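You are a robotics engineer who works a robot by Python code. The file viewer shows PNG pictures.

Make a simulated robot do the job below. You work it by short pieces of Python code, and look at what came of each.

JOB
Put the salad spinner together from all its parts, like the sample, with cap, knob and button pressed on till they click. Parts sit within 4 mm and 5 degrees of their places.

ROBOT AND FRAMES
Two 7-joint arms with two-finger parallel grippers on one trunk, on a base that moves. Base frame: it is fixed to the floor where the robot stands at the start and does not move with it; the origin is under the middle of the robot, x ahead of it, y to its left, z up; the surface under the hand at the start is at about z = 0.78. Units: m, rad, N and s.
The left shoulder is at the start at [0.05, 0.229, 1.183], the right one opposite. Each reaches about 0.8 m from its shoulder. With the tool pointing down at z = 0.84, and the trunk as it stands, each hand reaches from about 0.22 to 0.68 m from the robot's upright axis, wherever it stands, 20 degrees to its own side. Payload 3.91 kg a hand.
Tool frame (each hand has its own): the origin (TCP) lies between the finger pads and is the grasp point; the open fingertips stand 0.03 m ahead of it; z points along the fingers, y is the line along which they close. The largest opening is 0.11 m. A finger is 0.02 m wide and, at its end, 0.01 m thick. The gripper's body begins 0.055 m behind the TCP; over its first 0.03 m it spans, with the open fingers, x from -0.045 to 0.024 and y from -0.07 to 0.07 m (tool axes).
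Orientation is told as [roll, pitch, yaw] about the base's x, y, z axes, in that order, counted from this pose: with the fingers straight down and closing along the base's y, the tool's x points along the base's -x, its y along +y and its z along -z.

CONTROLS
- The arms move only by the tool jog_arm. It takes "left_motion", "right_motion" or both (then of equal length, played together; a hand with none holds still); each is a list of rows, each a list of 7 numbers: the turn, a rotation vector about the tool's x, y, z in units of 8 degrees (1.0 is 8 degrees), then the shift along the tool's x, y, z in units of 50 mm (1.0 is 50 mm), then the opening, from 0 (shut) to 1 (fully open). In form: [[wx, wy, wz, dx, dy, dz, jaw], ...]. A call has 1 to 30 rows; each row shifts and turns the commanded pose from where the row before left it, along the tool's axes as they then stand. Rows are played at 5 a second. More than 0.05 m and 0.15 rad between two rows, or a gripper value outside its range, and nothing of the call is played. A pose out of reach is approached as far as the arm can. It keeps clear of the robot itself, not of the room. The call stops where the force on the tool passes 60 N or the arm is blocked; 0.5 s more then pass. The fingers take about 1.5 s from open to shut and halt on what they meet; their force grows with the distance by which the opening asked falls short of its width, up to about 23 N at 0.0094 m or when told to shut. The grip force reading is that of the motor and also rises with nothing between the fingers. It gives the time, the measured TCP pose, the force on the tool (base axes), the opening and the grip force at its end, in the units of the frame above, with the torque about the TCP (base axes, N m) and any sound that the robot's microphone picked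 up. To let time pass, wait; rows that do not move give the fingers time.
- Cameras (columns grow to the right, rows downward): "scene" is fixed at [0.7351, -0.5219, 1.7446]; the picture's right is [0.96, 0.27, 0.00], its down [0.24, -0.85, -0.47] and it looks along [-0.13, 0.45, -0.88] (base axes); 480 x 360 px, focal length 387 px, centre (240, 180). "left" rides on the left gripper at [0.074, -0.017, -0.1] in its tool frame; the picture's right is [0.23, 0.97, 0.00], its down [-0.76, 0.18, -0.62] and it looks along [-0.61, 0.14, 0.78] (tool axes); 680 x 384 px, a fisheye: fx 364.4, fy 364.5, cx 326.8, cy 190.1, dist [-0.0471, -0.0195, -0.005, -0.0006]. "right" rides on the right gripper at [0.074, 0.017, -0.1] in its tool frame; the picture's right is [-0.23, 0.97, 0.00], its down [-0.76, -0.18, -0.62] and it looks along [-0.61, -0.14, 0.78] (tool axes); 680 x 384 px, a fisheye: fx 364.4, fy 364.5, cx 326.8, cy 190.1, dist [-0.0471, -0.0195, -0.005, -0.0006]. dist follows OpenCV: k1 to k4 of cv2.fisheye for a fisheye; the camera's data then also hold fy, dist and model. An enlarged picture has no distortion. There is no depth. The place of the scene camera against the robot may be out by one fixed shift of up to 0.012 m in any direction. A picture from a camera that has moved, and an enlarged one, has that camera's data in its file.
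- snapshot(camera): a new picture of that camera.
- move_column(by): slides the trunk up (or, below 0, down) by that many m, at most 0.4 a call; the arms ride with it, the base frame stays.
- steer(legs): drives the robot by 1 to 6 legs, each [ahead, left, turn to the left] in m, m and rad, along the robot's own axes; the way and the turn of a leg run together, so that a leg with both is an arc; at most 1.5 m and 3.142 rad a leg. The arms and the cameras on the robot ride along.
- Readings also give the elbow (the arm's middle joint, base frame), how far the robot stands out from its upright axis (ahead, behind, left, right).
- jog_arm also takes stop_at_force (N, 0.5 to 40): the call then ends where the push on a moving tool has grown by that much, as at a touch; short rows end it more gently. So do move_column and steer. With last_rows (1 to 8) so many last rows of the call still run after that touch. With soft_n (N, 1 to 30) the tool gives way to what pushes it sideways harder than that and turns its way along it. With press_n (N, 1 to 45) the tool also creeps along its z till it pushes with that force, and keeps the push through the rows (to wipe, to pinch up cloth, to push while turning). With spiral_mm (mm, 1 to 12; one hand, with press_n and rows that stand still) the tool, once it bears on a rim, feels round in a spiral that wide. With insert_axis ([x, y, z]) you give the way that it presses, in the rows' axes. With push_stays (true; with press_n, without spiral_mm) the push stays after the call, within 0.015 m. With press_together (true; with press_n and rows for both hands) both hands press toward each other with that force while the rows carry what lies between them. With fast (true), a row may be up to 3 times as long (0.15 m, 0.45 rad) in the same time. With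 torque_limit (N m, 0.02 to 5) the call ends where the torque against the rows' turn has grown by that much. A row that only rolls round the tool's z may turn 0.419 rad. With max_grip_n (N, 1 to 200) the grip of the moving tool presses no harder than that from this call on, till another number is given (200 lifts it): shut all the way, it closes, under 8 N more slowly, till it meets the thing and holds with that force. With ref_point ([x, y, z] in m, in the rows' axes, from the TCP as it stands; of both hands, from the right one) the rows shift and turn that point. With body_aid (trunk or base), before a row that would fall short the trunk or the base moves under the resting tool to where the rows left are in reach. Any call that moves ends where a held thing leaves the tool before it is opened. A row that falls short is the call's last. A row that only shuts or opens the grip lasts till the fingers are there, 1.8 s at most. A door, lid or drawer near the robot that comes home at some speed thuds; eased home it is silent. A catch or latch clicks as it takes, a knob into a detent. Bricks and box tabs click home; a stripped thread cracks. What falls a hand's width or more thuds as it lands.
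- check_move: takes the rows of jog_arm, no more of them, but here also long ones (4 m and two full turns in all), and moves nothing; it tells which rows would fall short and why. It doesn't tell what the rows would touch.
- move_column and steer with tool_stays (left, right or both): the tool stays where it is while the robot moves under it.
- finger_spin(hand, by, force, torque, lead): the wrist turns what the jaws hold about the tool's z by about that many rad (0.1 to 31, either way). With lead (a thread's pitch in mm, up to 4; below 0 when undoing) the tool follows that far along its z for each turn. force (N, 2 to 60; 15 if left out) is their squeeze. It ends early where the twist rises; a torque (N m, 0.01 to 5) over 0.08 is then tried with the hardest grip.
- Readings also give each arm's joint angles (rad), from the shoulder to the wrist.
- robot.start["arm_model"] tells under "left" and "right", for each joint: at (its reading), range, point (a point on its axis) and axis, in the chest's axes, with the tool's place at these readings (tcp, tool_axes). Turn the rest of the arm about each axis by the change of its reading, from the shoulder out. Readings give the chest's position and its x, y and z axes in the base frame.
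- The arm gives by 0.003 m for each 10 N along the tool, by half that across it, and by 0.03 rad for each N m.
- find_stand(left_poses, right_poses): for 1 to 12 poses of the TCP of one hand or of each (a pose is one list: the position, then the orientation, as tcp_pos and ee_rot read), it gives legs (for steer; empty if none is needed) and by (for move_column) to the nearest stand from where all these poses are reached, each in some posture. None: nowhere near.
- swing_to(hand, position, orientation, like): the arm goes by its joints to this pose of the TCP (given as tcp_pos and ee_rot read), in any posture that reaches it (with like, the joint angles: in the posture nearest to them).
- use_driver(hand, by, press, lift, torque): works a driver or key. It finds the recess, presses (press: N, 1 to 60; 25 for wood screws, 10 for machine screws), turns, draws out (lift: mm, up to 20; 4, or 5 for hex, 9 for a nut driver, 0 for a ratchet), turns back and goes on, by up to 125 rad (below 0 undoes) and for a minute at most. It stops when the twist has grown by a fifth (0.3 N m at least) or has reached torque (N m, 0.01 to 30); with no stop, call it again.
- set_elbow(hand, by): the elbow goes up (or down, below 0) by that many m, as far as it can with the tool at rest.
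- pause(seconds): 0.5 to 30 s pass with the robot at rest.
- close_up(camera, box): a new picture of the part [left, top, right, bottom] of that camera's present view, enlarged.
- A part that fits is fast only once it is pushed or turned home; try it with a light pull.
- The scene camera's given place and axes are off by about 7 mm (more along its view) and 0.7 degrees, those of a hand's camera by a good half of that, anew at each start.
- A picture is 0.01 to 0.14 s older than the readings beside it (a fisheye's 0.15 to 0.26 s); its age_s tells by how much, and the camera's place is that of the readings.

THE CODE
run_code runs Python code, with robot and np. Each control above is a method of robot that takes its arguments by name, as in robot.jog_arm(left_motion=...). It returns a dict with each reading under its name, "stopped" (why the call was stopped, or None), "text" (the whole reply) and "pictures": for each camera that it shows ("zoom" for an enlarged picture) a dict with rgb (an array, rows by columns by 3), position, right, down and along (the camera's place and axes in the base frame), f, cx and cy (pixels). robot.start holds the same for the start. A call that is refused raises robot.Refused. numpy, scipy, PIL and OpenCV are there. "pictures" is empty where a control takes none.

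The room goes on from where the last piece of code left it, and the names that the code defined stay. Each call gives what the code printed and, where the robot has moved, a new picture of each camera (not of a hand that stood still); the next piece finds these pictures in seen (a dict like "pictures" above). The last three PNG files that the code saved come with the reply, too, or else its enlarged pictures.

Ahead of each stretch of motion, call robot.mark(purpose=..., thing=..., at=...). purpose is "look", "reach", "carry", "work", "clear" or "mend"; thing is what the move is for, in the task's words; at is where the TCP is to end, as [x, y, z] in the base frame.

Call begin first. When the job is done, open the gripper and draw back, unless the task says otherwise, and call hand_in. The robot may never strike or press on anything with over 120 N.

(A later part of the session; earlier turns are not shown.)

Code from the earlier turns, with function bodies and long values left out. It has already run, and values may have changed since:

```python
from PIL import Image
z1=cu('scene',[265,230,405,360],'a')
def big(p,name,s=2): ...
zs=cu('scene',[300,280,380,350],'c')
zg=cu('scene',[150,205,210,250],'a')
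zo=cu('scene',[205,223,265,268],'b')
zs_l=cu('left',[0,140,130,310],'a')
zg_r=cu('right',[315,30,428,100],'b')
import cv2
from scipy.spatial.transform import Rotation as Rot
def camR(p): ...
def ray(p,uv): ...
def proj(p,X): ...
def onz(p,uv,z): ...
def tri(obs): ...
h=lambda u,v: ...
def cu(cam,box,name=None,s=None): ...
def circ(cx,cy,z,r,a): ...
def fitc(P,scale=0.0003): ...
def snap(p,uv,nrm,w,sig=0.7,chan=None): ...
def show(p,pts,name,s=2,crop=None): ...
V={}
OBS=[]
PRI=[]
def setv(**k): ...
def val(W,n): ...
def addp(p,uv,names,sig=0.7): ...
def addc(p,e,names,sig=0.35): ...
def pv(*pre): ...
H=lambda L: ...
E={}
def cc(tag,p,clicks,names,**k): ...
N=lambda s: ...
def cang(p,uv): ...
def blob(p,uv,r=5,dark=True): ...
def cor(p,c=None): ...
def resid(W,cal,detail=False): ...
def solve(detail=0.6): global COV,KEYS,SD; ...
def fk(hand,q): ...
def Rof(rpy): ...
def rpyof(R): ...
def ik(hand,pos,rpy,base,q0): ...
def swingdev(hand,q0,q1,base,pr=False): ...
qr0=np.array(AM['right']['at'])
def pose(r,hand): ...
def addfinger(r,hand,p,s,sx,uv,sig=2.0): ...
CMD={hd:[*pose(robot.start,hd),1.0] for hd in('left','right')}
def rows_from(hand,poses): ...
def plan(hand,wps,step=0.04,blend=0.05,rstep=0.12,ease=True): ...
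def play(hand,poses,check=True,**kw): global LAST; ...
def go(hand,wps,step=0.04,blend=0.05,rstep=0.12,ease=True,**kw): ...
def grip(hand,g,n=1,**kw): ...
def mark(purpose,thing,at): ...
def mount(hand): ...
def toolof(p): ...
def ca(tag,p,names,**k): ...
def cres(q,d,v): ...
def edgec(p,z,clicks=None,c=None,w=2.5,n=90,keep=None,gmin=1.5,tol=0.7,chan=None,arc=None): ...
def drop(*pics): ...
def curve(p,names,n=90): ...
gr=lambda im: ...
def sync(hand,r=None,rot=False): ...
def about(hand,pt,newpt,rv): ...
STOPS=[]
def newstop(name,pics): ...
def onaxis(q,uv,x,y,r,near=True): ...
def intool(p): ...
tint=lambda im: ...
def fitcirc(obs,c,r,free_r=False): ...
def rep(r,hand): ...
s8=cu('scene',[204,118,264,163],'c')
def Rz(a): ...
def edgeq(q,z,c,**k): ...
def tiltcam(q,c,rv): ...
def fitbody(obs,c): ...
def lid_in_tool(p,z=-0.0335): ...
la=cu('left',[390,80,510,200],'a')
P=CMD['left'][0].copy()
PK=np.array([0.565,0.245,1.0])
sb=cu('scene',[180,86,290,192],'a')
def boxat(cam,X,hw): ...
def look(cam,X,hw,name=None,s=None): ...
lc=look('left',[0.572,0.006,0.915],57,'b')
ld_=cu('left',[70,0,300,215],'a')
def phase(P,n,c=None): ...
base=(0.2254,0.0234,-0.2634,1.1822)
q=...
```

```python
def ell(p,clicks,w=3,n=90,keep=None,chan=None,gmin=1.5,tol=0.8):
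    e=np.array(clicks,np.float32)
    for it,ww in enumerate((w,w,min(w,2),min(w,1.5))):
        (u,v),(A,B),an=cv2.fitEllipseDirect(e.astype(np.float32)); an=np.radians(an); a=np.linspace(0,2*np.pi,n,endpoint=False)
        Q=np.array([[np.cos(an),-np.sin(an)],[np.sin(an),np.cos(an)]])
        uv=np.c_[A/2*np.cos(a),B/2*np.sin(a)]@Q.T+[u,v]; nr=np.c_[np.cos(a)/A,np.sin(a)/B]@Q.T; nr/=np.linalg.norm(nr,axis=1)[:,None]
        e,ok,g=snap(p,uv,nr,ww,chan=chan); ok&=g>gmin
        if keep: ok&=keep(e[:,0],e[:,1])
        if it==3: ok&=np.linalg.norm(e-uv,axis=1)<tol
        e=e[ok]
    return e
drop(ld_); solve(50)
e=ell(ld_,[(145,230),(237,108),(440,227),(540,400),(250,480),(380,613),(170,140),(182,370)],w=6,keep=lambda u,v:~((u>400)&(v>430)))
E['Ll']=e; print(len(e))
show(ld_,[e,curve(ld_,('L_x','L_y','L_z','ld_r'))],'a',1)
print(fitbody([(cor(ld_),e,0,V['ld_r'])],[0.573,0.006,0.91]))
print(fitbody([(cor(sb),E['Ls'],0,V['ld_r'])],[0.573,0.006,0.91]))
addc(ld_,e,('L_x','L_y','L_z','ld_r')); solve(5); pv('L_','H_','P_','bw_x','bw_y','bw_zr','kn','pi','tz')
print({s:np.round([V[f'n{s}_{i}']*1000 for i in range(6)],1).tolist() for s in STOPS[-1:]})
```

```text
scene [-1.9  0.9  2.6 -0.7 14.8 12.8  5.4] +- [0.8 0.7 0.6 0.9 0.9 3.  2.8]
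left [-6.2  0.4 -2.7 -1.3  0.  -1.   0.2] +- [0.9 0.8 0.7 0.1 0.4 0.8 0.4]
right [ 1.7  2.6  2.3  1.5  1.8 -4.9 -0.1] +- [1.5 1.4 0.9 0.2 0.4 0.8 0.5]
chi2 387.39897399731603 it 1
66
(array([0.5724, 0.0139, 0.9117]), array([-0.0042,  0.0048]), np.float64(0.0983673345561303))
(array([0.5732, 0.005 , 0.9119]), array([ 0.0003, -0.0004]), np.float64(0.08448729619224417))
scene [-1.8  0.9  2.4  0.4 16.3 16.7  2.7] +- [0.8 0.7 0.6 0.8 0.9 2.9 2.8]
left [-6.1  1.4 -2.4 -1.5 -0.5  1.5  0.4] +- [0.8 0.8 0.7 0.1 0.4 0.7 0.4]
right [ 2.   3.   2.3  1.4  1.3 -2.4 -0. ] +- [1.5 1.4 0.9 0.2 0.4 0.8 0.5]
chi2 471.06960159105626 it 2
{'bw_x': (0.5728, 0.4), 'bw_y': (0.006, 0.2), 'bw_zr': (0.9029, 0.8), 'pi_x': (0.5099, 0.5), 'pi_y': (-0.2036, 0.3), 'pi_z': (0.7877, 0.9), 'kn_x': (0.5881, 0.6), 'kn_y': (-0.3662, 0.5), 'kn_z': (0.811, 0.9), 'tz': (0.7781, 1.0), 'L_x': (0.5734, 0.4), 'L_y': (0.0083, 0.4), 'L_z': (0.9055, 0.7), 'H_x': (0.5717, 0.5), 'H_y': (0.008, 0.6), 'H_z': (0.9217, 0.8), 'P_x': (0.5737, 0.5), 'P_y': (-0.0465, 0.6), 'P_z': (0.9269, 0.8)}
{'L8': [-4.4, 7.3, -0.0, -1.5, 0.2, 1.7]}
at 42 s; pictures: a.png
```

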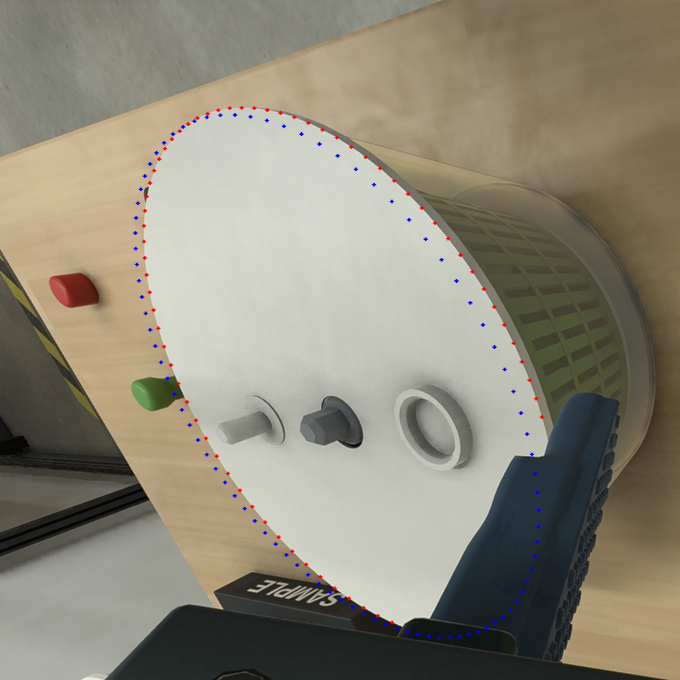

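```python
PRI[:]=[lambda W:(W['tz']-0.78)/0.002,lambda W:(W['ft']-0.03)/0.0007,lambda W:W['fo']/0.0004]
old=STOPS; STOPS=[]
def newstop(name,pics,sr=0.003,sp=0.0012):
    if name not in STOPS:
        STOPS.append(name)
        for i in range(6):
            V.setdefault(f'n{name}_{i}',0.0); PRI.append(lambda W,i=i:W[f'n{name}_{i}']/(sr if i<3 else sp))
    for p in pics: p['stop']=name
for s in old: newstop(s,[],*((0.01,0.006) if s=='L8' else ()))
addp(ld_,(61,290),N('bt'),1)
setv(S_z=0.947)
cc('Ss',z1,[(80,160),(222,22),(406,210),(265,353),(130,60)],('sh_x','sh_y','S_z','ld_r'),w=2,keep=lambda u,v:v<0.6*u+60)
e=ell(zs_l,H([(122,670),(150,615),(300,580),(500,596),(700,657),(180,778),(500,960),(640,1000)]),w=3,keep=lambda u,v:(u<350)&~((u>95)&(u<200)&(v>360)))
addc(zs_l,e,('sh_x','sh_y','S_z','ld_r'))
solve(3); pv('L_','H_','P_','S_','sh','bw_x','bw_y','bw_zr','kn','pi','tz','ld_z','lp_z','ld_r')
print({s:np.round([V[f'n{s}_{i}']*1000 for i in range(6)],1).tolist() for s in STOPS})
```

```text
Ss 50 [ 0.8739 -0.3232  0.1142]
p left L4 ['lp_x', 'lp_y', 'lp_z'] 2 rms px 3.15
p right R1 ['dc_x', 'dc_y', 'hx_z'] 2 rms px 4.01
scene [-2.2  1.1  3.2 -0.3 15.5 18.3  1.1] +- [0.8 0.8 1.  1.1 1.  2.6 2.2]
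left [-5.6 -0.3 -1.9 -1.2 -0.5  0.9  0. ] +- [1.2 1.2 0.9 0.2 0.4 0.9 0.4]
right [ 2.5  2.4  2.8  1.5  1.4 -3.1 -0. ] +- [2.  2.  1.  0.4 0.5 0.9 0.5]
chi2 276.99312251991296 it 1
{'bw_x': (0.5724, 0.6), 'bw_y': (0.0058, 0.4), 'bw_zr': (0.9037, 1.0), 'pi_x': (0.5094, 0.7), 'pi_y': (-0.2035, 0.6), 'pi_z': (0.7887, 1.1), 'kn_x': (0.5875, 0.8), 'kn_y': (-0.366, 0.8), 'kn_z': (0.8138, 1.2), 'ld_z': (0.7915, 1.1), 'ld_r': (0.1138, 0.2), 'ld_rh': (0.0118, 0.0), 'lp_z': (0.8132, 1.2), 'sh_x': (0.8729, 0.9), 'sh_y': (-0.3231, 0.8), 'sh_z': (0.9628, 1.2), 'tz': (0.7788, 1.1), 'L_x': (0.5737, 0.6), 'L_y': (0.006, 0.7), 'L_z': (0.9088, 1.2), 'H_x': (0.5714, 0.7), 'H_y': (0.006, 0.8), 'H_z': (0.9251, 1.2), 'P_x': (0.5735, 0.7), 'P_y': (-0.0482, 0.8), 'P_z': (0.9303, 1.2), 'S_z': (0.9482, 1.0)}
{'L0': [0.4, 2.2, -0.2, -1.0, -0.2, 0.4], 'R0': [-0.1, 0.6, -2.4, 0.3, -0.9, 1.0], 'L1': [1.2, -1.9, -0.9, 1.6, 2.5, -2.2], 'L2': [2.7, 0.9, -0.6, 0.8, -0.2, 1.0], 'L3': [-0.7, -3.8, -2.6, -1.5, 0.1, -0.8], 'L4': [-2.2, 0.2, 2.2, -1.1, -0.2, -0.2], 'R1': [2.5, 1.3, -2.0, 0.5, -2.0, -1.6], 'L5': [-2.3, 2.7, 1.6, -1.1, 1.5, -0.5], 'L6': [-1.3, -2.6, 1.9, 0.8, -1.2, 1.6], 'L7': [-1.4, 0.2, -2.9, -0.6, 1.2, -0.0], 'L8': [-7.9, 9.7, -1.0, -6.5, -0.1, 2.1]}
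at 42 s; pictures: none, as the robot has not moved
```

```python
yaw=np.radians(-48)
GP=np.array([V['pi_x'],V['pi_y'],0.812])
mark('reach','small gear',GP)
r=robot.swing_to(hand='right',position=[0.507,-0.206,0.895],orientation=[0,0,float(yaw)],like=[1.42,0.8,-1.76,2.23,-1.83,1.41,-1.11]); LAST=r
CMD['right']=[np.array([0.507,-0.206,0.895]),Rof([0,0,yaw]),1.0]
rep(r,'right'); print(r['right_joint angles'],r['chest position'],r['left_tcp_pos'])
p1=look('right',[V['pi_x'],V['pi_y'],V['pi_z']],57,'a')
p2=cu('right',[60,0,620,230],'b')
```

```text
right t 46.5 pos [0.5085, -0.2049, 0.8957] rot [0.001, -0.004, -0.839] F [-0.3, -0.6, -0.1] T [-0.01, 0.02, 0.02] gap 0.1102 grip 0.0 | cmd [ 0.507 -0.206  0.895]
[1.389, 0.803, -1.735, 2.217, -1.854, 1.417, -1.117] [0.2269, 0.0238, 1.182] [0.5648, 0.246, 1.0019]
at 47 s; pictures: scene, right, a.png, b.png
```

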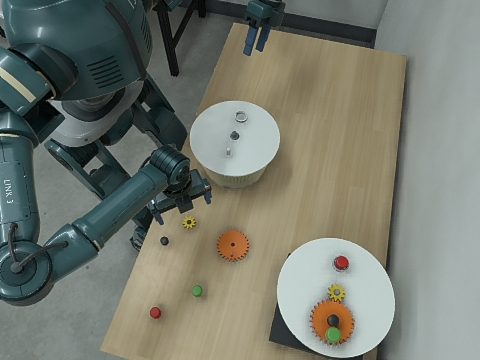

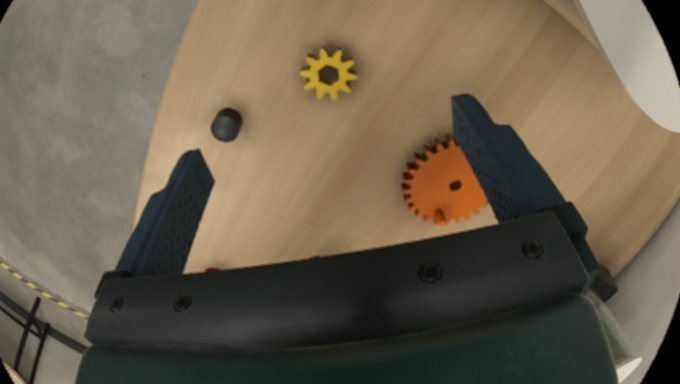

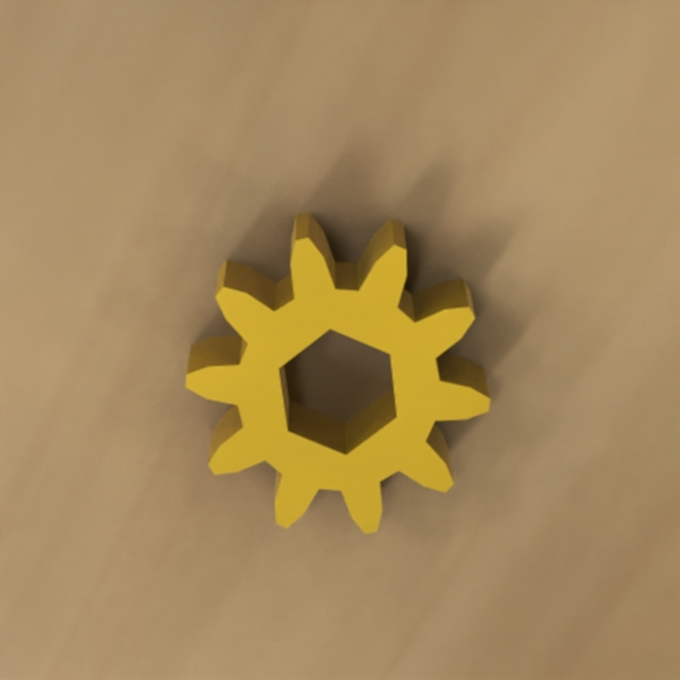

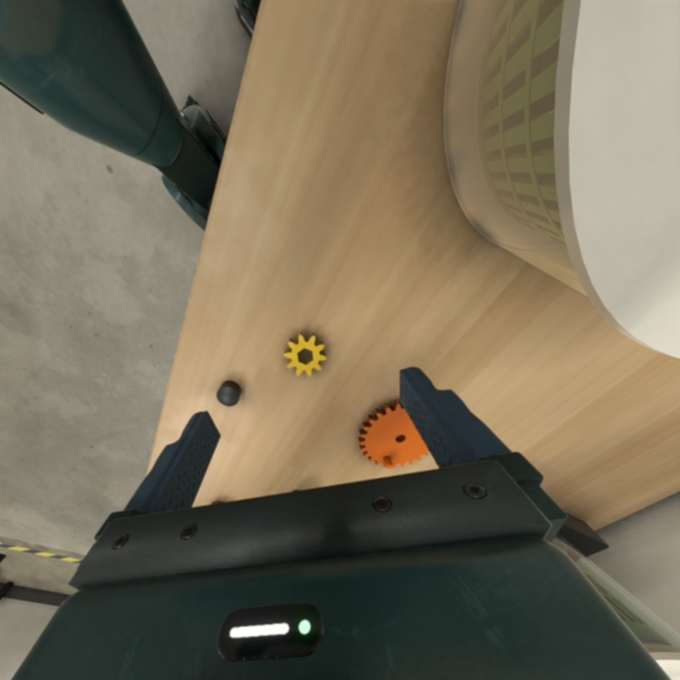

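```python
p3=look('right',[V['cap_x'],V['cap_y'],V['cap_z']],57,'a')
p4=look('right',[V['g_x'],V['g_y'],V['g_z']],57,'b')
newstop('R2',[p1,p2,p3,p4],0.004,0.002)
hexp=[(330,329),(390,354),(396,417),(345,454),(288,430),(279,368)]
tips=[(302,238),(401,248),(472,314),(489,405),(450,489),(370,533),(282,526),(211,469),(186,381),(219,292)]
addp(p1,proj(cor(p1),onz(cor(p1),hexp,V['pi_z']).mean(0))[0],N('pi')); addp(p2,(401,439),N('g'),0.7)
e,c=edgec(p2,V['L_z'],clicks=[(578,20),(571,100),(570,200),(590,290),(630,337),(670,355)],w=3,n=200); addc(p2,e,('L_x','L_y','L_z','ld_r')); print(len(e),c)
solve(5); pv('pi','tz','g_','cap'); print({s:np.round([V[f'n{s}_{i}']*1000 for i in range(6)],1).tolist() for s in STOPS[-1:]})
def truetool(p):
    """the tool's pose that goes with the fitted camera pose (upright frame)"""
    q=cor(p); t=intool(p); U=camR(q)@camR(t).T; return q['position']-U@t['position'],U
P,U=truetool(p1); print(P,Rot.from_matrix(U).as_euler('xyz'))
X=(np.array([V[k] for k in N('pi')])-P)@U; print('in tool',X)
q=intool(p1); print(phase(onz(q,hexp,X[2]),6),phase(onz(q,tips,X[2]),10))
def zbelow(q,uv,X):
    d=ray(q,uv)[0]; t=(X[:2]-q['position'][:2])@d[:2]/(d[:2]@d[:2]); return q['position'][2]+t*d[2]
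for a,b in [((302,238),(302,213)),((401,248),(398,221)),((345,454),(346,425))]: print('thick',X[2]-zbelow(q,b,onz(q,a,X[2])))
```

```text
30 [0.5736 0.0067 0.1154]
scene [-2.2  1.1  3.  -0.2 15.5 18.2  1.1] +- [0.8 0.8 1.  1.  1.  2.6 2.2]
left [-5.6 -0.2 -2.  -1.2 -0.5  0.8  0. ] +- [1.2 1.2 0.9 0.2 0.4 0.9 0.4]
right [ 3.7  1.7  2.6  1.6  1.5 -3.1 -0. ] +- [1.9 1.9 1.  0.3 0.5 0.9 0.5]
chi2 285.28254717319226 it 1
{'g_x': (0.6349, 0.7), 'g_y': (-0.2309, 0.6), 'g_z': (0.7891, 1.0), 'pi_x': (0.5095, 0.6), 'pi_y': (-0.2036, 0.6), 'pi_z': (0.7888, 1.1), 'cap_x': (0.466, 0.7), 'cap_y': (-0.2671, 0.6), 'cap_z': (0.7913, 1.1), 'tz': (0.7789, 1.1)}
{'R2': [5.4, -3.6, 0.8, 0.7, -1.2, -0.3]}
[ 0.5081 -0.2055  0.8953] [ 0.0006 -0.0006 -0.8441]
in tool [-0.0005  0.0023 -0.1065]
(np.float64(-6.077442873160854), np.float64(0.9997934514547859), np.float64(0.007278671797588231), array([-0.0005,  0.0023, -0.1065])) (np.float64(0.09530246089072722), np.float64(0.9994378946375073), np.float64(0.017415236550229293), array([-0.0005,  0.0023, -0.1065]))
thick 0.009501859467404727
thick 0.010194286302035116
thick 0.009006360185391943
at 47 s; pictures: a.png, b.png
```

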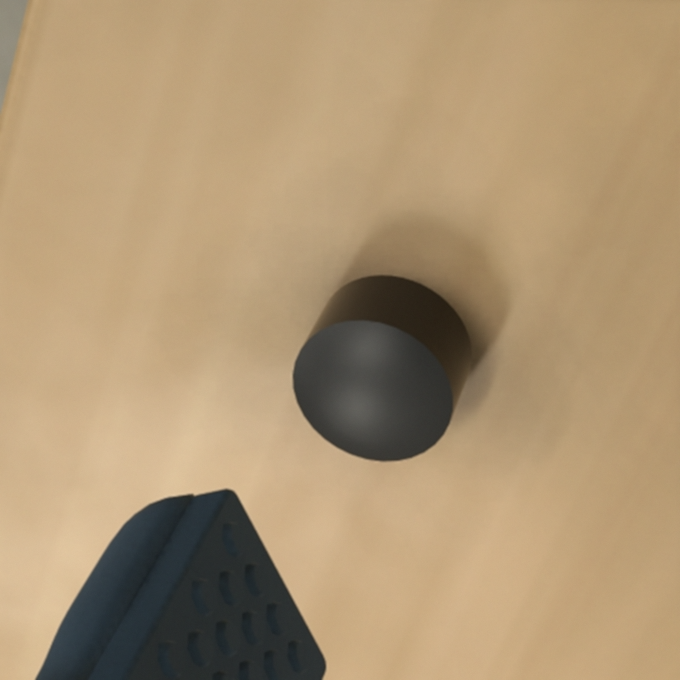

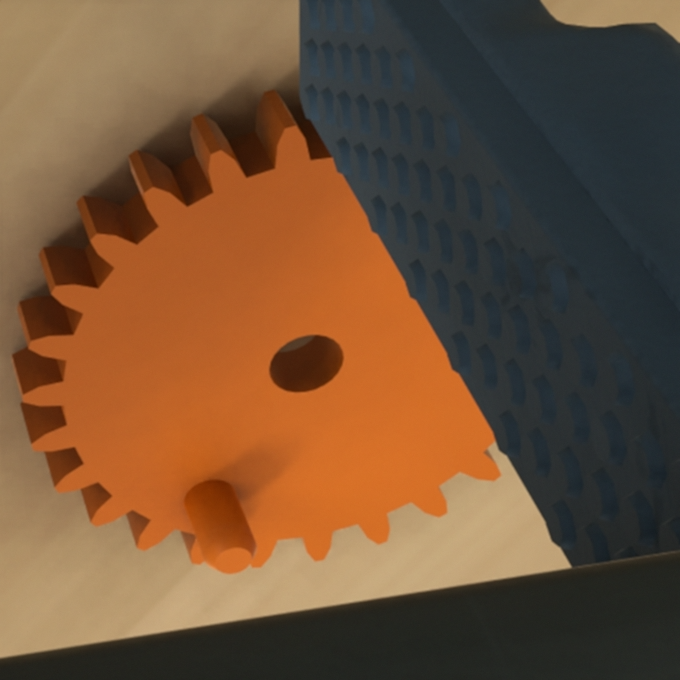

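```python
GP=CMD['right'][0]+Rz(yaw)@[-0.0005,0.0023,-0.0843]
mark('reach','small gear',GP)
r=go('right',[(GP+[0,0,0.04],None,0.05),(GP,None,0.046)],step=0.016)
r=grip('right',0)
p5=cu('right',[272,66,386,180],'a')
print(toolof(p5)[0])
```

```text
right t 48.5 pos [0.5095, -0.2036, 0.8093] rot [-0.003, -0.002, -0.841] F [-1.4, -0.9, 3.2] T [0.03, 0.0, 0.06] gap 0.0467 grip 0.0 | cmd [ 0.5084 -0.2041  0.8107]
right t 49.4 pos [0.5094, -0.204, 0.8093] rot [-0.002, -0.002, -0.841] F [-0.09, 0.07, 1.53] T [0.0, -0.03, 0.01] gap 0.0321 grip 23.2 | cmd [ 0.5084 -0.2041  0.8107]
[ 0.5094 -0.2054  0.8103]
at 49 s; pictures: scene, right, a.png
```

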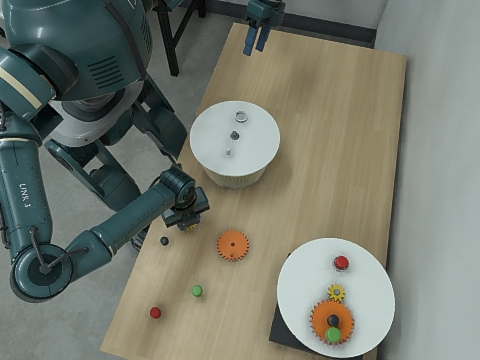

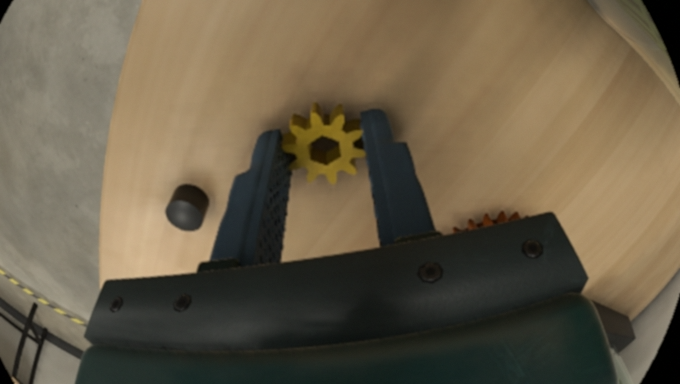

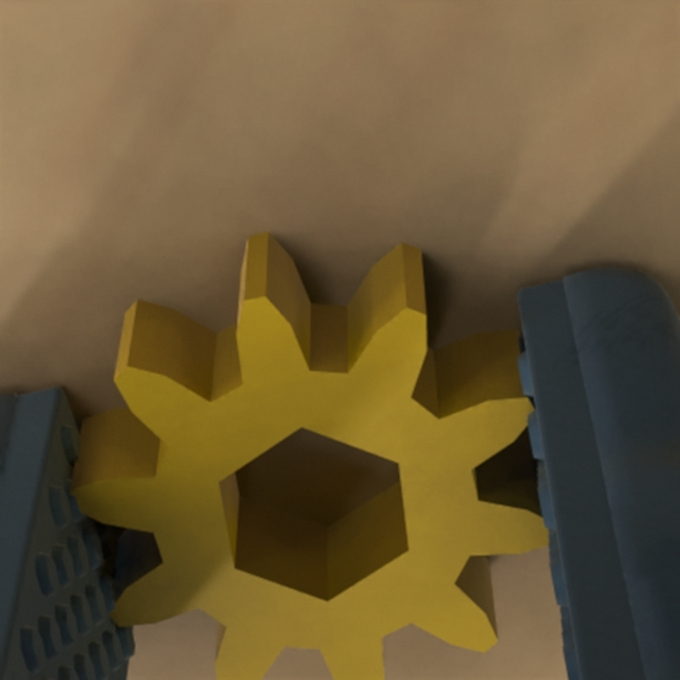

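```python
hexp5=[(302,428),(398,463),(408,550),(328,601),(235,568),(220,483)]
q=intool(p5); print(q['position'],phase(onz(q,hexp5,-0.020),6))
s10=look('scene',[V['H_x'],V['H_y'],V['H_z']],30)
lc2=look('left',[V['H_x'],V['H_y'],V['H_z']],35)
def crop(p,c,hw,name,s=6,gain=True):
    u,v=int(c[0])-hw,int(c[1])-hw; a=p['rgb'][v:v+2*hw,u:u+2*hw].astype(float)
    if gain: lo,hi=np.percentile(a,[0.5,gain if gain is not True else 99.5]); a=np.clip((a-lo)/(hi-lo)*255,0,255)
    Image.fromarray(a.astype(np.uint8)).resize((2*hw*s,2*hw*s),Image.BICUBIC).save(name+'.png'); print(name,'origin',u,v,'scale',s)
yawP=np.radians(-34)
SP=np.array([V['H_x'],V['H_y'],0.9415])
mark('carry','small gear',SP)
r=go('right',[(GP+[0,0,0.19],None,None),(SP+[0,0,0.062],(0,0,yawP),None),(SP+[0,0,0.023],None,None)],blend=0.05,step=0.035)
p6=cu('right',[60,0,620,230],'a')
le=look('left',[V['H_x'],V['H_y'],0.93],45,'b')
s11=look('scene',[V['H_x'],V['H_y'],0.93],40,'c')
```

```text
[-0.0756  0.0182  0.1031] (np.float64(-5.996444394253057), np.float64(0.9997959506402541), np.float64(0.007219663934910931), array([-0.0005,  0.    , -0.02  ]))
right t 52.6 pos [0.5713, 0.0057, 0.9633] rot [-0.002, 0.002, -0.594] F [0.4, 0.1, -0.1] T [-0.03, -0.01, 0.0] gap 0.0321 grip 23.1 | cmd [0.5712 0.0063 0.9645]
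at 53 s; pictures: scene, right, a.png, b.png, c.png
```

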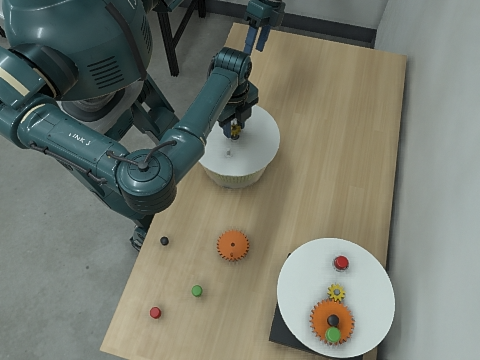

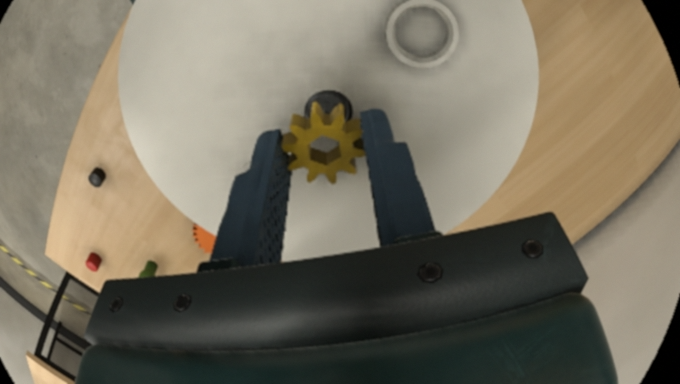

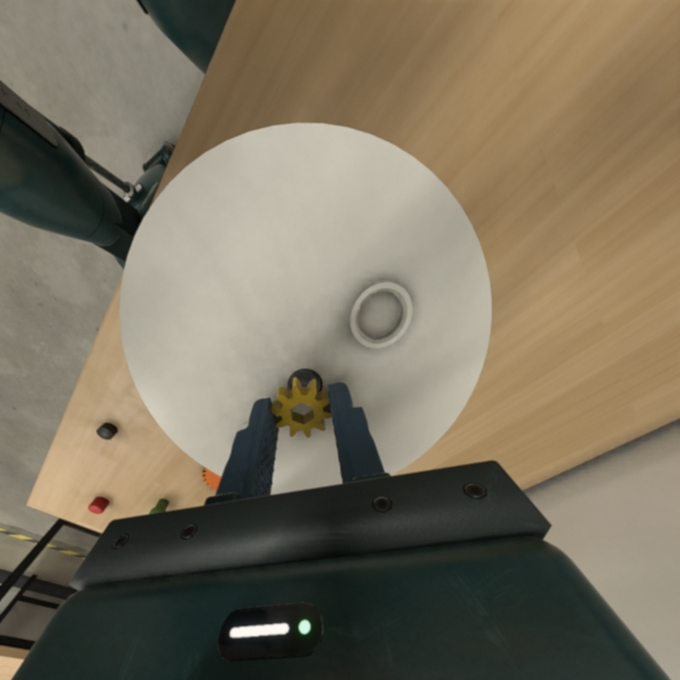

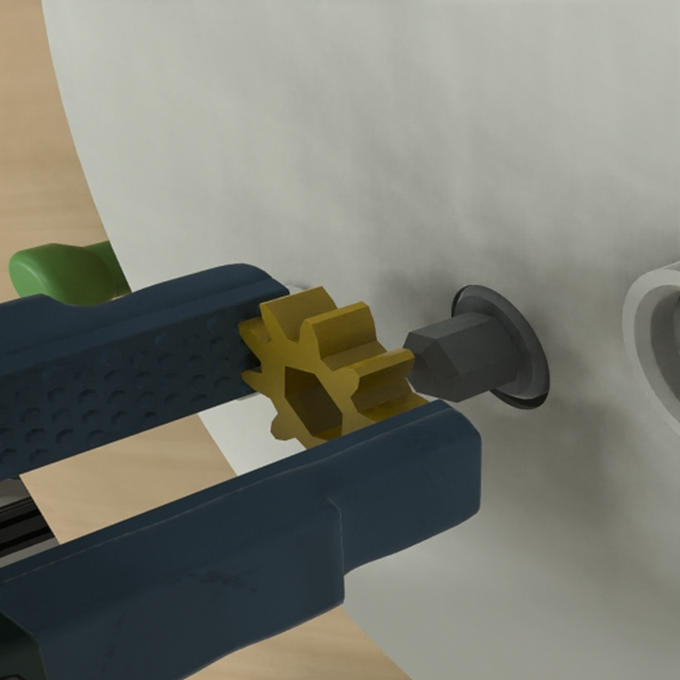

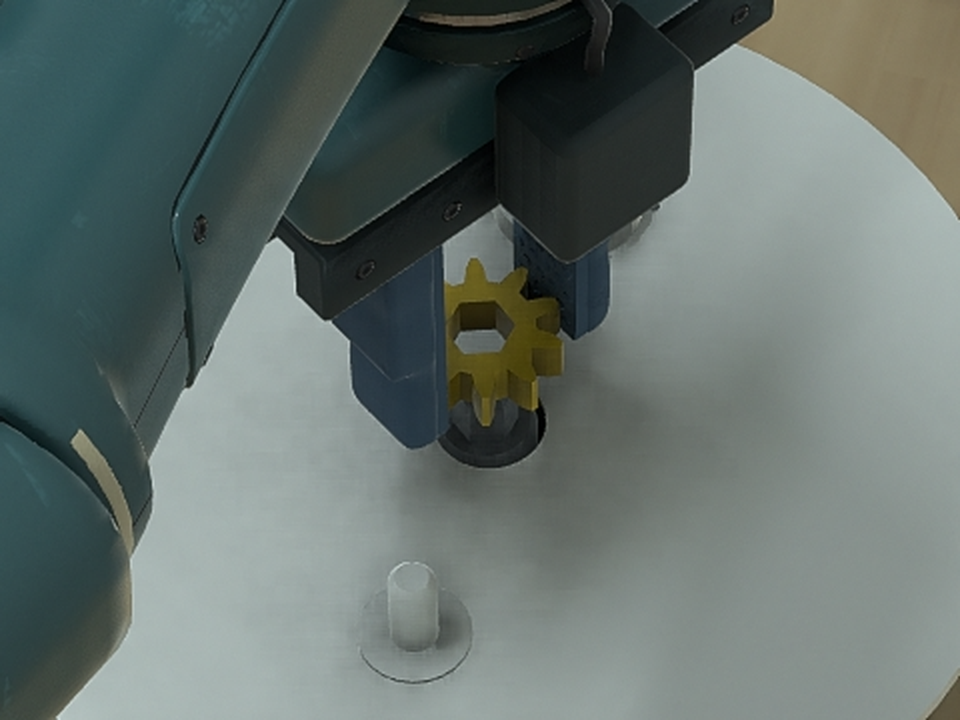

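```python
newstop('L8',[lc2,le])
def crops(items,name,s=5):
    ims=[]
    for p,c,hw,*g in items:
        u,v=max(0,int(c[0])-hw),max(0,int(c[1])-hw); a=p['rgb'][v:v+2*hw,u:u+2*hw].astype(float)
        lo,hi=np.percentile(a,[0.5,g[0] if g else 99.5]); a=np.clip((a-lo)/(hi-lo)*255,0,255); k=480/(2*hw)
        ims.append(np.array(Image.fromarray(a.astype(np.uint8)).resize((480,480),Image.BICUBIC))); CR.append((p,u,v,k))
    Image.fromarray(np.hstack(ims)).save(name+'.png')
def uncrop(i,pts,col=None):
    p,u,v,k=CR[i]; pts=np.array(pts,float); pts[...,0]%=480; return pts/k+[u,v]
CR=[]
Hh=[V[k] for k in N('H')]
crops([(lc2,proj(cor(lc2),Hh)[0]+[25,0],80,45),(s10,proj(cor(s10),Hh)[0]+[0,10],30,45)],'a')
crops([(le,(313,405),60,90),(s11,(241,162),30,80)],'b')
p7=cu('right',[272,76,386,190],'c')
```

```text
at 53 s; pictures: a.png, b.png, c.png
```

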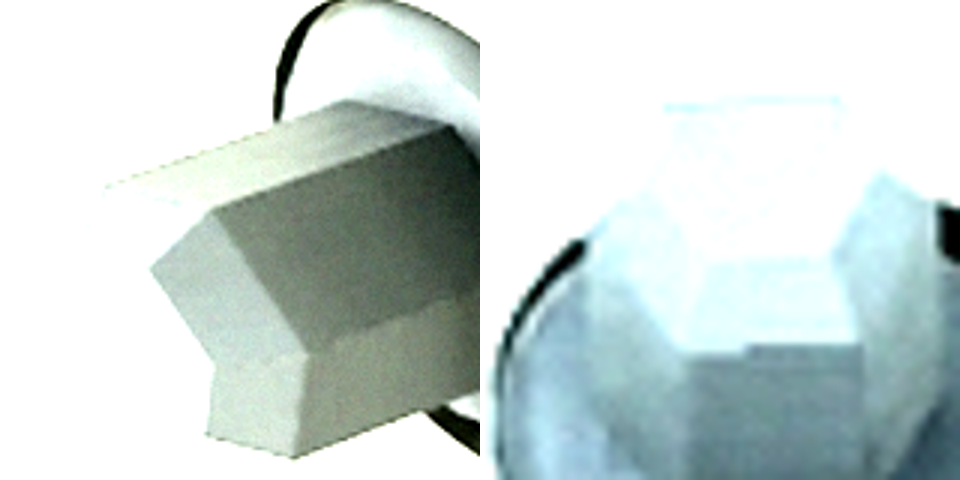

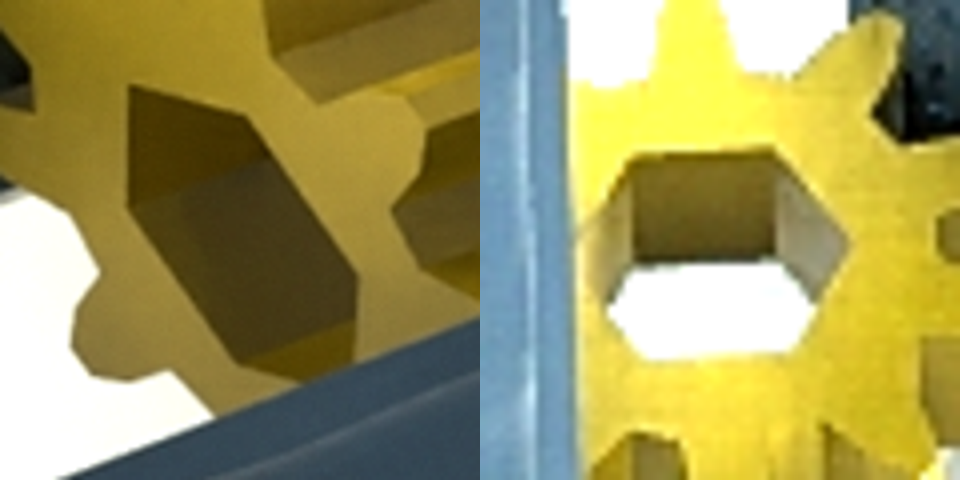

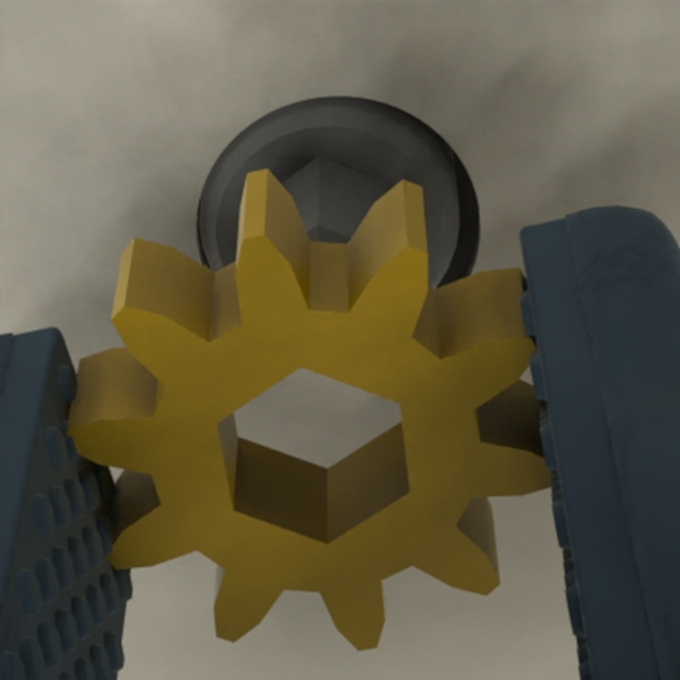

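```python
A,ea=tri([(cor(le),uncrop(2,(242.5,240))),(cor(s11),uncrop(3,(711,254)))]); print('pinion top',A,ea)
print(phase(onz(cor(s11),uncrop(3,[(632,156),(773,148),(849,246),(790,353),(646,361),(574,258)]),A[2]),6))
print(phase(onz(cor(le),uncrop(2,[(130,86),(247,116),(358,277),(237,362),(128,206)]),A[2]),6,onz(cor(le),uncrop(2,(242.5,240)),A[2])))
B,eb=tri([(cor(lc2),uncrop(0,(201,322.5))),(dict(cor(s10),position=cor(s10)['position']-[0,0,0.003]),uncrop(1,(761,180)))]); print('hex',B,eb)
print(phase(onz(cor(lc2),uncrop(0,[(105,186),(216,209),(307,353),(297,459)]),B[2]),6,onz(cor(lc2),uncrop(0,(201,322.5)),B[2])))
print('shift',(B-A)[:2],'in tool',((B-A)@Rz(yawP))[:2])
q=intool(p6); e=ell(p6,[(120,312),(308,122),(492,312),(190,460),(430,451),(175,180),(440,180)],keep=lambda u,v:v<455)
c,t,rms=fitbody([(q,e,0,V['ld_r'])],[0,0,-0.054]); print('lid in tool',c,t,rms)
q=intool(p7); print('shoulder',fitc(onz(q,[(214,225),(250,155),(330,126),(410,155),(447,222),(438,268),(223,265)],c[2]+0.001),1)[0],'hex corner',onz(q,(320,157),c[2]+0.001))
print('pinion',phase(onz(q,[(302,367),(400,403),(409,492),(328,543),(234,510),(218,423)],-0.020),6))
```

```text
pinion top [0.5736 0.0038 0.9455] [0.9436 0.9436]
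(np.float64(19.22660563083505), np.float64(0.9975251468302029), np.float64(0.007213629462375201), array([0.5727, 0.0036, 0.9455]))
(np.float64(20.205400503753875), np.float64(0.9935833618322282), np.float64(0.007123251017145854), array([0.5745, 0.0041, 0.9455]))
hex [0.5743 0.0047 0.924 ] [1.0427 1.0427]
(np.float64(20.59413045619743), np.float64(0.9889176406860251), np.float64(0.006770262099955934), array([0.5753, 0.005 , 0.924 ]))
shift [0.0006 0.0009] in tool [0.     0.0011]
lid in tool [ 0.0009  0.0015 -0.0571] [0.0056 0.001 ] 0.14302401820835542
shoulder [0.0004 0.001  0.0096] hex corner [-0.0065  0.0018 -0.0561]
pinion (np.float64(-6.121602616518531), np.float64(0.999868307550424), np.float64(0.007248114242845774), array([-0.0006,  0.0001, -0.02  ]))
at 53 s; pictures: none, as the robot has not moved
```

```python
print(le['position'],lc2['position'],lc['position'])
print(Rot.from_matrix(camR(lc).T@camR(le)).as_rotvec(),Rot.from_matrix(camR(lc).T@camR(lc2)).as_rotvec())
def samepose(p,ref):
    q=dict(p)
    for k in('position','right','down','along','stop'): q[k]=ref[k]
    return q
for p,uv in [(lc,(375.5,381)),(lc2,uncrop(0,(201,322.5))),(le,(435,366.5))]: print(cang(p,uv))
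CR2=CR; CR=[]; crops([(le,(440,366),60,60)],'a'); c1=CR; CR=CR2+c1
qs=dict(cor(s10),position=cor(s10)['position']-[0,0,0.003]); ql=cor(samepose(le,lc))
A,ea=tri([(ql,uncrop(2,(242.5,240))),(cor(s11),uncrop(3,(711,254)))]); B,eb=tri([(ql,(435,366.5)),(qs,uncrop(1,(761,180)))]); print(A,ea,B,eb,'shift',(B-A)[:2],'in tool',((B-A)@Rz(yawP))[:2])
print(onz(cor(s10),uncrop(1,(761,180)),0.9251),onz(cor(sb),h(476.5,314),0.9251),onz(cor(s8),h(481,230),0.9251))
big(s10,'b',2)
```

```text
[0.5093 0.3008 1.0997] [0.5093 0.3007 1.0997] [0.5084 0.3015 1.0984]
[-0.0009  0.0025  0.0005] [-0.0007  0.0027  0.0004]
[  33.2476 -160.1022]
[  33.3822 -160.7651]
[  33.3322 -160.6634]
[0.5729 0.0042 0.9448] [0.3178 0.3178] [0.5734 0.0053 0.923 ] [0.4235 0.4235] shift [0.0006 0.0011] in tool [-0.0001  0.0012]
[0.5728 0.0057 0.9251] [0.5729 0.0064 0.9251] [0.572  0.0057 0.9251]
at 53 s; pictures: a.png, b.png
```

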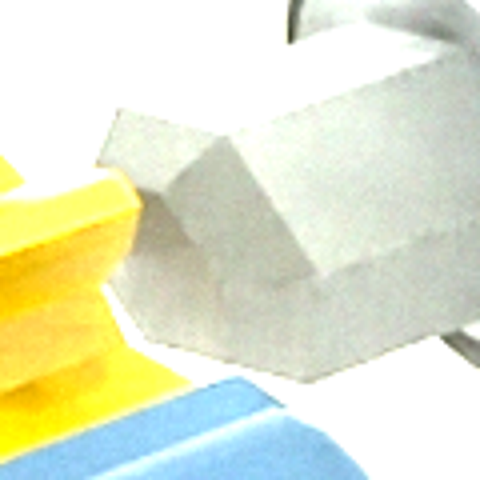

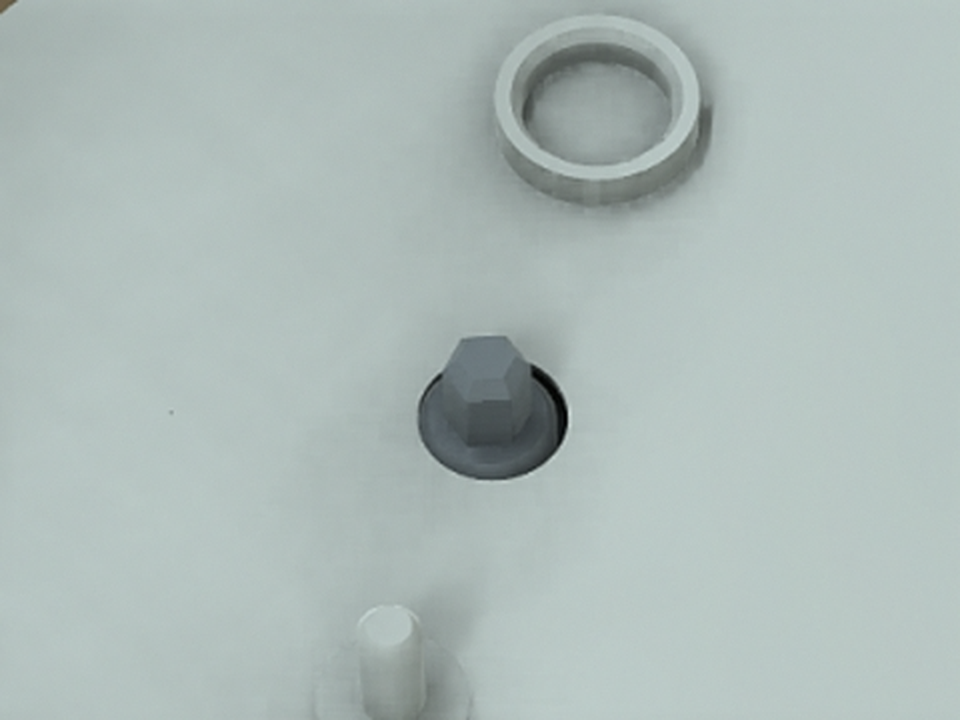

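```python
OBS[:]=[o for o in OBS if not(o[1] is lc and 'H_x' in o[3])]; addp(lc,(375.5,381),('H_x','H_y',lambda W:W['H_z']-0.003),1)
c0=CMD['right'][0]+[0,0,-0.028]
P1,e1=about('right',c0,c0+[0.0007,0.0009,-0.005],Rz(yawP)@[0.004,0,0])
mark('carry','small gear',P1+[0,0,-0.0186])
r=go('right',[(P1,e1,None),(P1+[0,0,-0.022],None,None)],step=0.003,blend=0.003,stop_at_force=3.5)
p8=cu('right',[272,76,386,190],'a'); lf=look('left',[V['H_x'],V['H_y'],0.92],45,'b'); p9=cu('right',[60,0,620,230])
def lidtool(p,guess):
    q=intool(p); e=ell(p,proj(q,circ(*guess,V['ld_r'],np.linspace(0,6,12))),w=7,keep=lambda u,v:v<515-0.14*u)
    return fitbody([(q,e,0,V['ld_r'])],guess)+(len(e),)
print(lidtool(p9,(0,0,-0.033)))
```

```text
right t 55.4 pos [0.5718, 0.0076, 0.941] rot [0.005, -0.003, -0.594] F [0.9, -0.8, 0.8] T [-0.02, 0.03, -0.02] gap 0.0321 grip 23.0 | cmd [0.5718 0.0076 0.941 ]
   > stopped in row 11 (right hand): the force on the tool changed by as much as was asked; the commanded pose now lies on the row's line, as far along as the tool got
(array([ 0.0012, -0.0004, -0.0319]), array([-0.0028,  0.0057]), np.float64(0.12861315029737488), 70)
at 55 s; pictures: scene, right, a.png, b.png
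```

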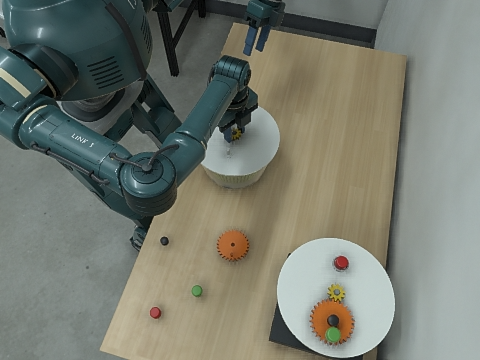

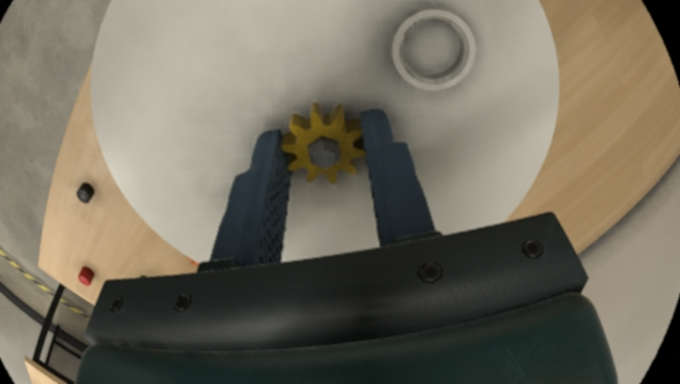

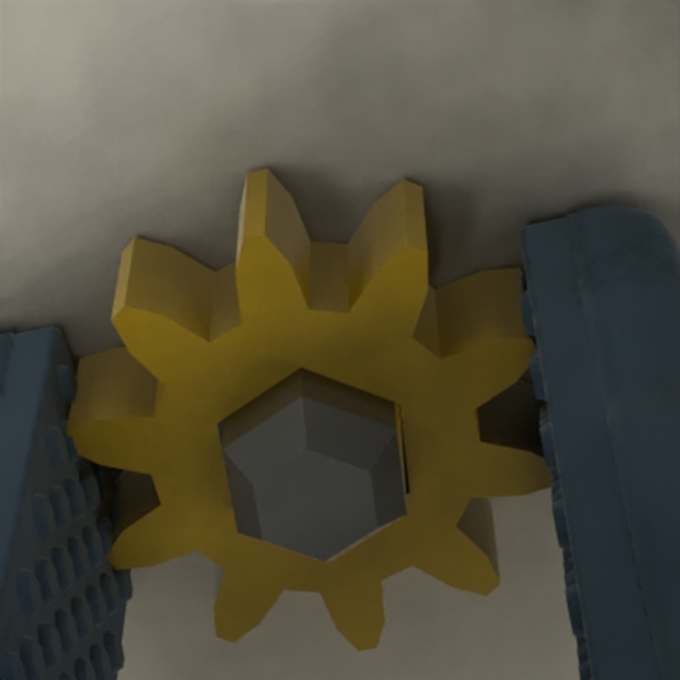

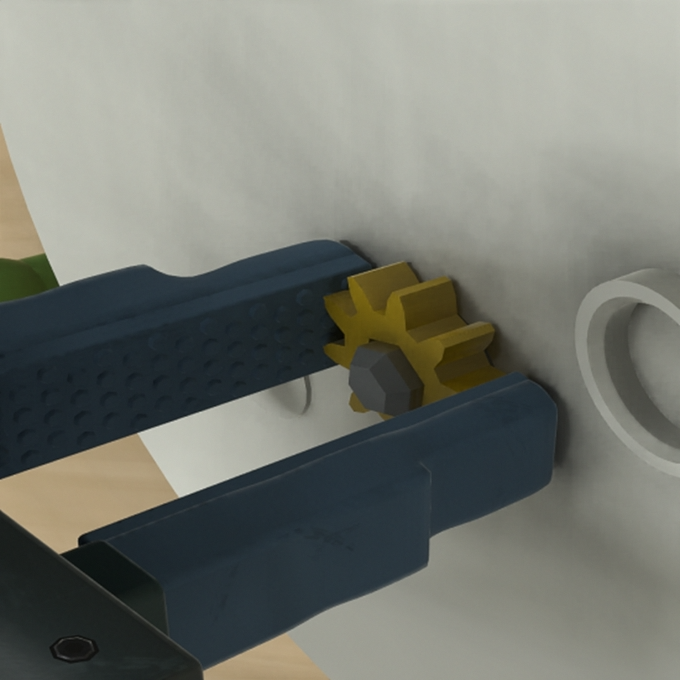

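```python
gt=H([(445,96),(508,102),(566,122),(617,155),(660,198),(692,251),(709,310),(711,371),(698,432),(671,489),(629,538),(576,575),(515,598),(452,605),(387,599),(327,578),(273,545),(229,497),(198,442),(184,382),(185,321),(201,263),(229,209),(271,163),(322,128),(381,105)])
gc=onz(cor(zo),h(447.5,346),V['g_z']); print(phase(onz(cor(zo),gt,V['g_z']),26,gc))
print('peg',np.degrees(np.arctan2(V['gp_y']-V['g_y'],V['gp_x']-V['g_x'])),np.hypot(V['gp_y']-V['g_y'],V['gp_x']-V['g_x']),V['gp_z']-V['g_z'])
SK=tri([(cor(zs),h(414,563)),(cor(zs_l),h(140,940))]); SC=tri([(cor(zs),h(416,412)),(cor(zs_l),h(342,884))]); SH=np.array([V[k] for k in N('sh')])
print('sample knob',SK,'cap',SC,'hex',SH,'lid z',V['S_z'])
print(np.degrees(np.arctan2(*(SK[0]-SC[0])[1::-1])),np.degrees(np.arctan2(*(SC[0]-SH)[1::-1])))
print('button',onz(cor(z1),(259,87),V['S_z']+0.02))
```

```text
(np.float64(-3.8891622743050216), np.float64(0.9950516300828864), np.float64(0.04143294051457559), array([ 0.635 , -0.231 ,  0.7891]))
peg -80.10497785419163 0.028058218570819686 0.013555184109600549
sample knob (array([ 0.8729, -0.4064,  0.9932]), array([0.1061, 0.1061])) cap (array([ 0.873 , -0.3779,  0.9717]), array([0.2131, 0.2131])) hex [ 0.873  -0.323   0.9629] lid z 0.9483318646400912
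-90.20495028594503 -89.99742003032578
button [ 0.8716 -0.2633  0.9683]
at 55 s; pictures: none, as the robot has not moved
```

```python
CMD['right'][1]=Rof(e1); CMD['right'][0][:2]=P1[:2]
P=CMD['right'][0].copy()
mark('clear','small gear',P+[0,0,0.05])
r=grip('right',0.044)
yawG=np.radians(-31.6); GG=np.array([V['g_x']-0.001,V['g_y']-0.0003,0.8135])
mark('reach','big gear',GG)
r=go('right',[(P+[0,0,0.065],None,None),([GG[0],GG[1],0.995],(0,0,yawG),0.1),(GG+[0,0,0.03],None,None),(GG,None,0.097)],blend=0.04,step=0.032)
r=grip('right',0)
g5=cu('right',[215,40,435,250],'a')
s12=look('scene',[V['H_x'],V['H_y']-0.025,0.92],32,'b')
lg1=look('left',[V['H_x'],V['H_y']-0.02,0.92],40,'c')
```

```text
right t 56.0 pos [0.5712, 0.0078, 0.9403] rot [0.005, -0.003, -0.594] F [-0.03, 0.12, -0.06] T [-0.01, -0.02, -0.01] gap 0.0441 grip 0.0 | cmd [0.5719 0.0071 0.941 ]
right t 59.9 pos [0.6358, -0.2292, 0.8129] rot [-0.001, -0.001, -0.552] F [0.2, -0.2, 0.2] T [-0.02, 0.01, -0.01] gap 0.0962 grip 0.1 | cmd [ 0.6339 -0.2312  0.8135]
right t 61.0 pos [0.6359, -0.2293, 0.813] rot [-0.001, -0.001, -0.552] F [-0.02, -0.12, 0.17] T [0.02, -0.02, -0.01] gap 0.0813 grip 23.0 | cmd [ 0.6339 -0.2312  0.8135]
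at 61 s; pictures: scene, right, a.png, b.png, c.png
```

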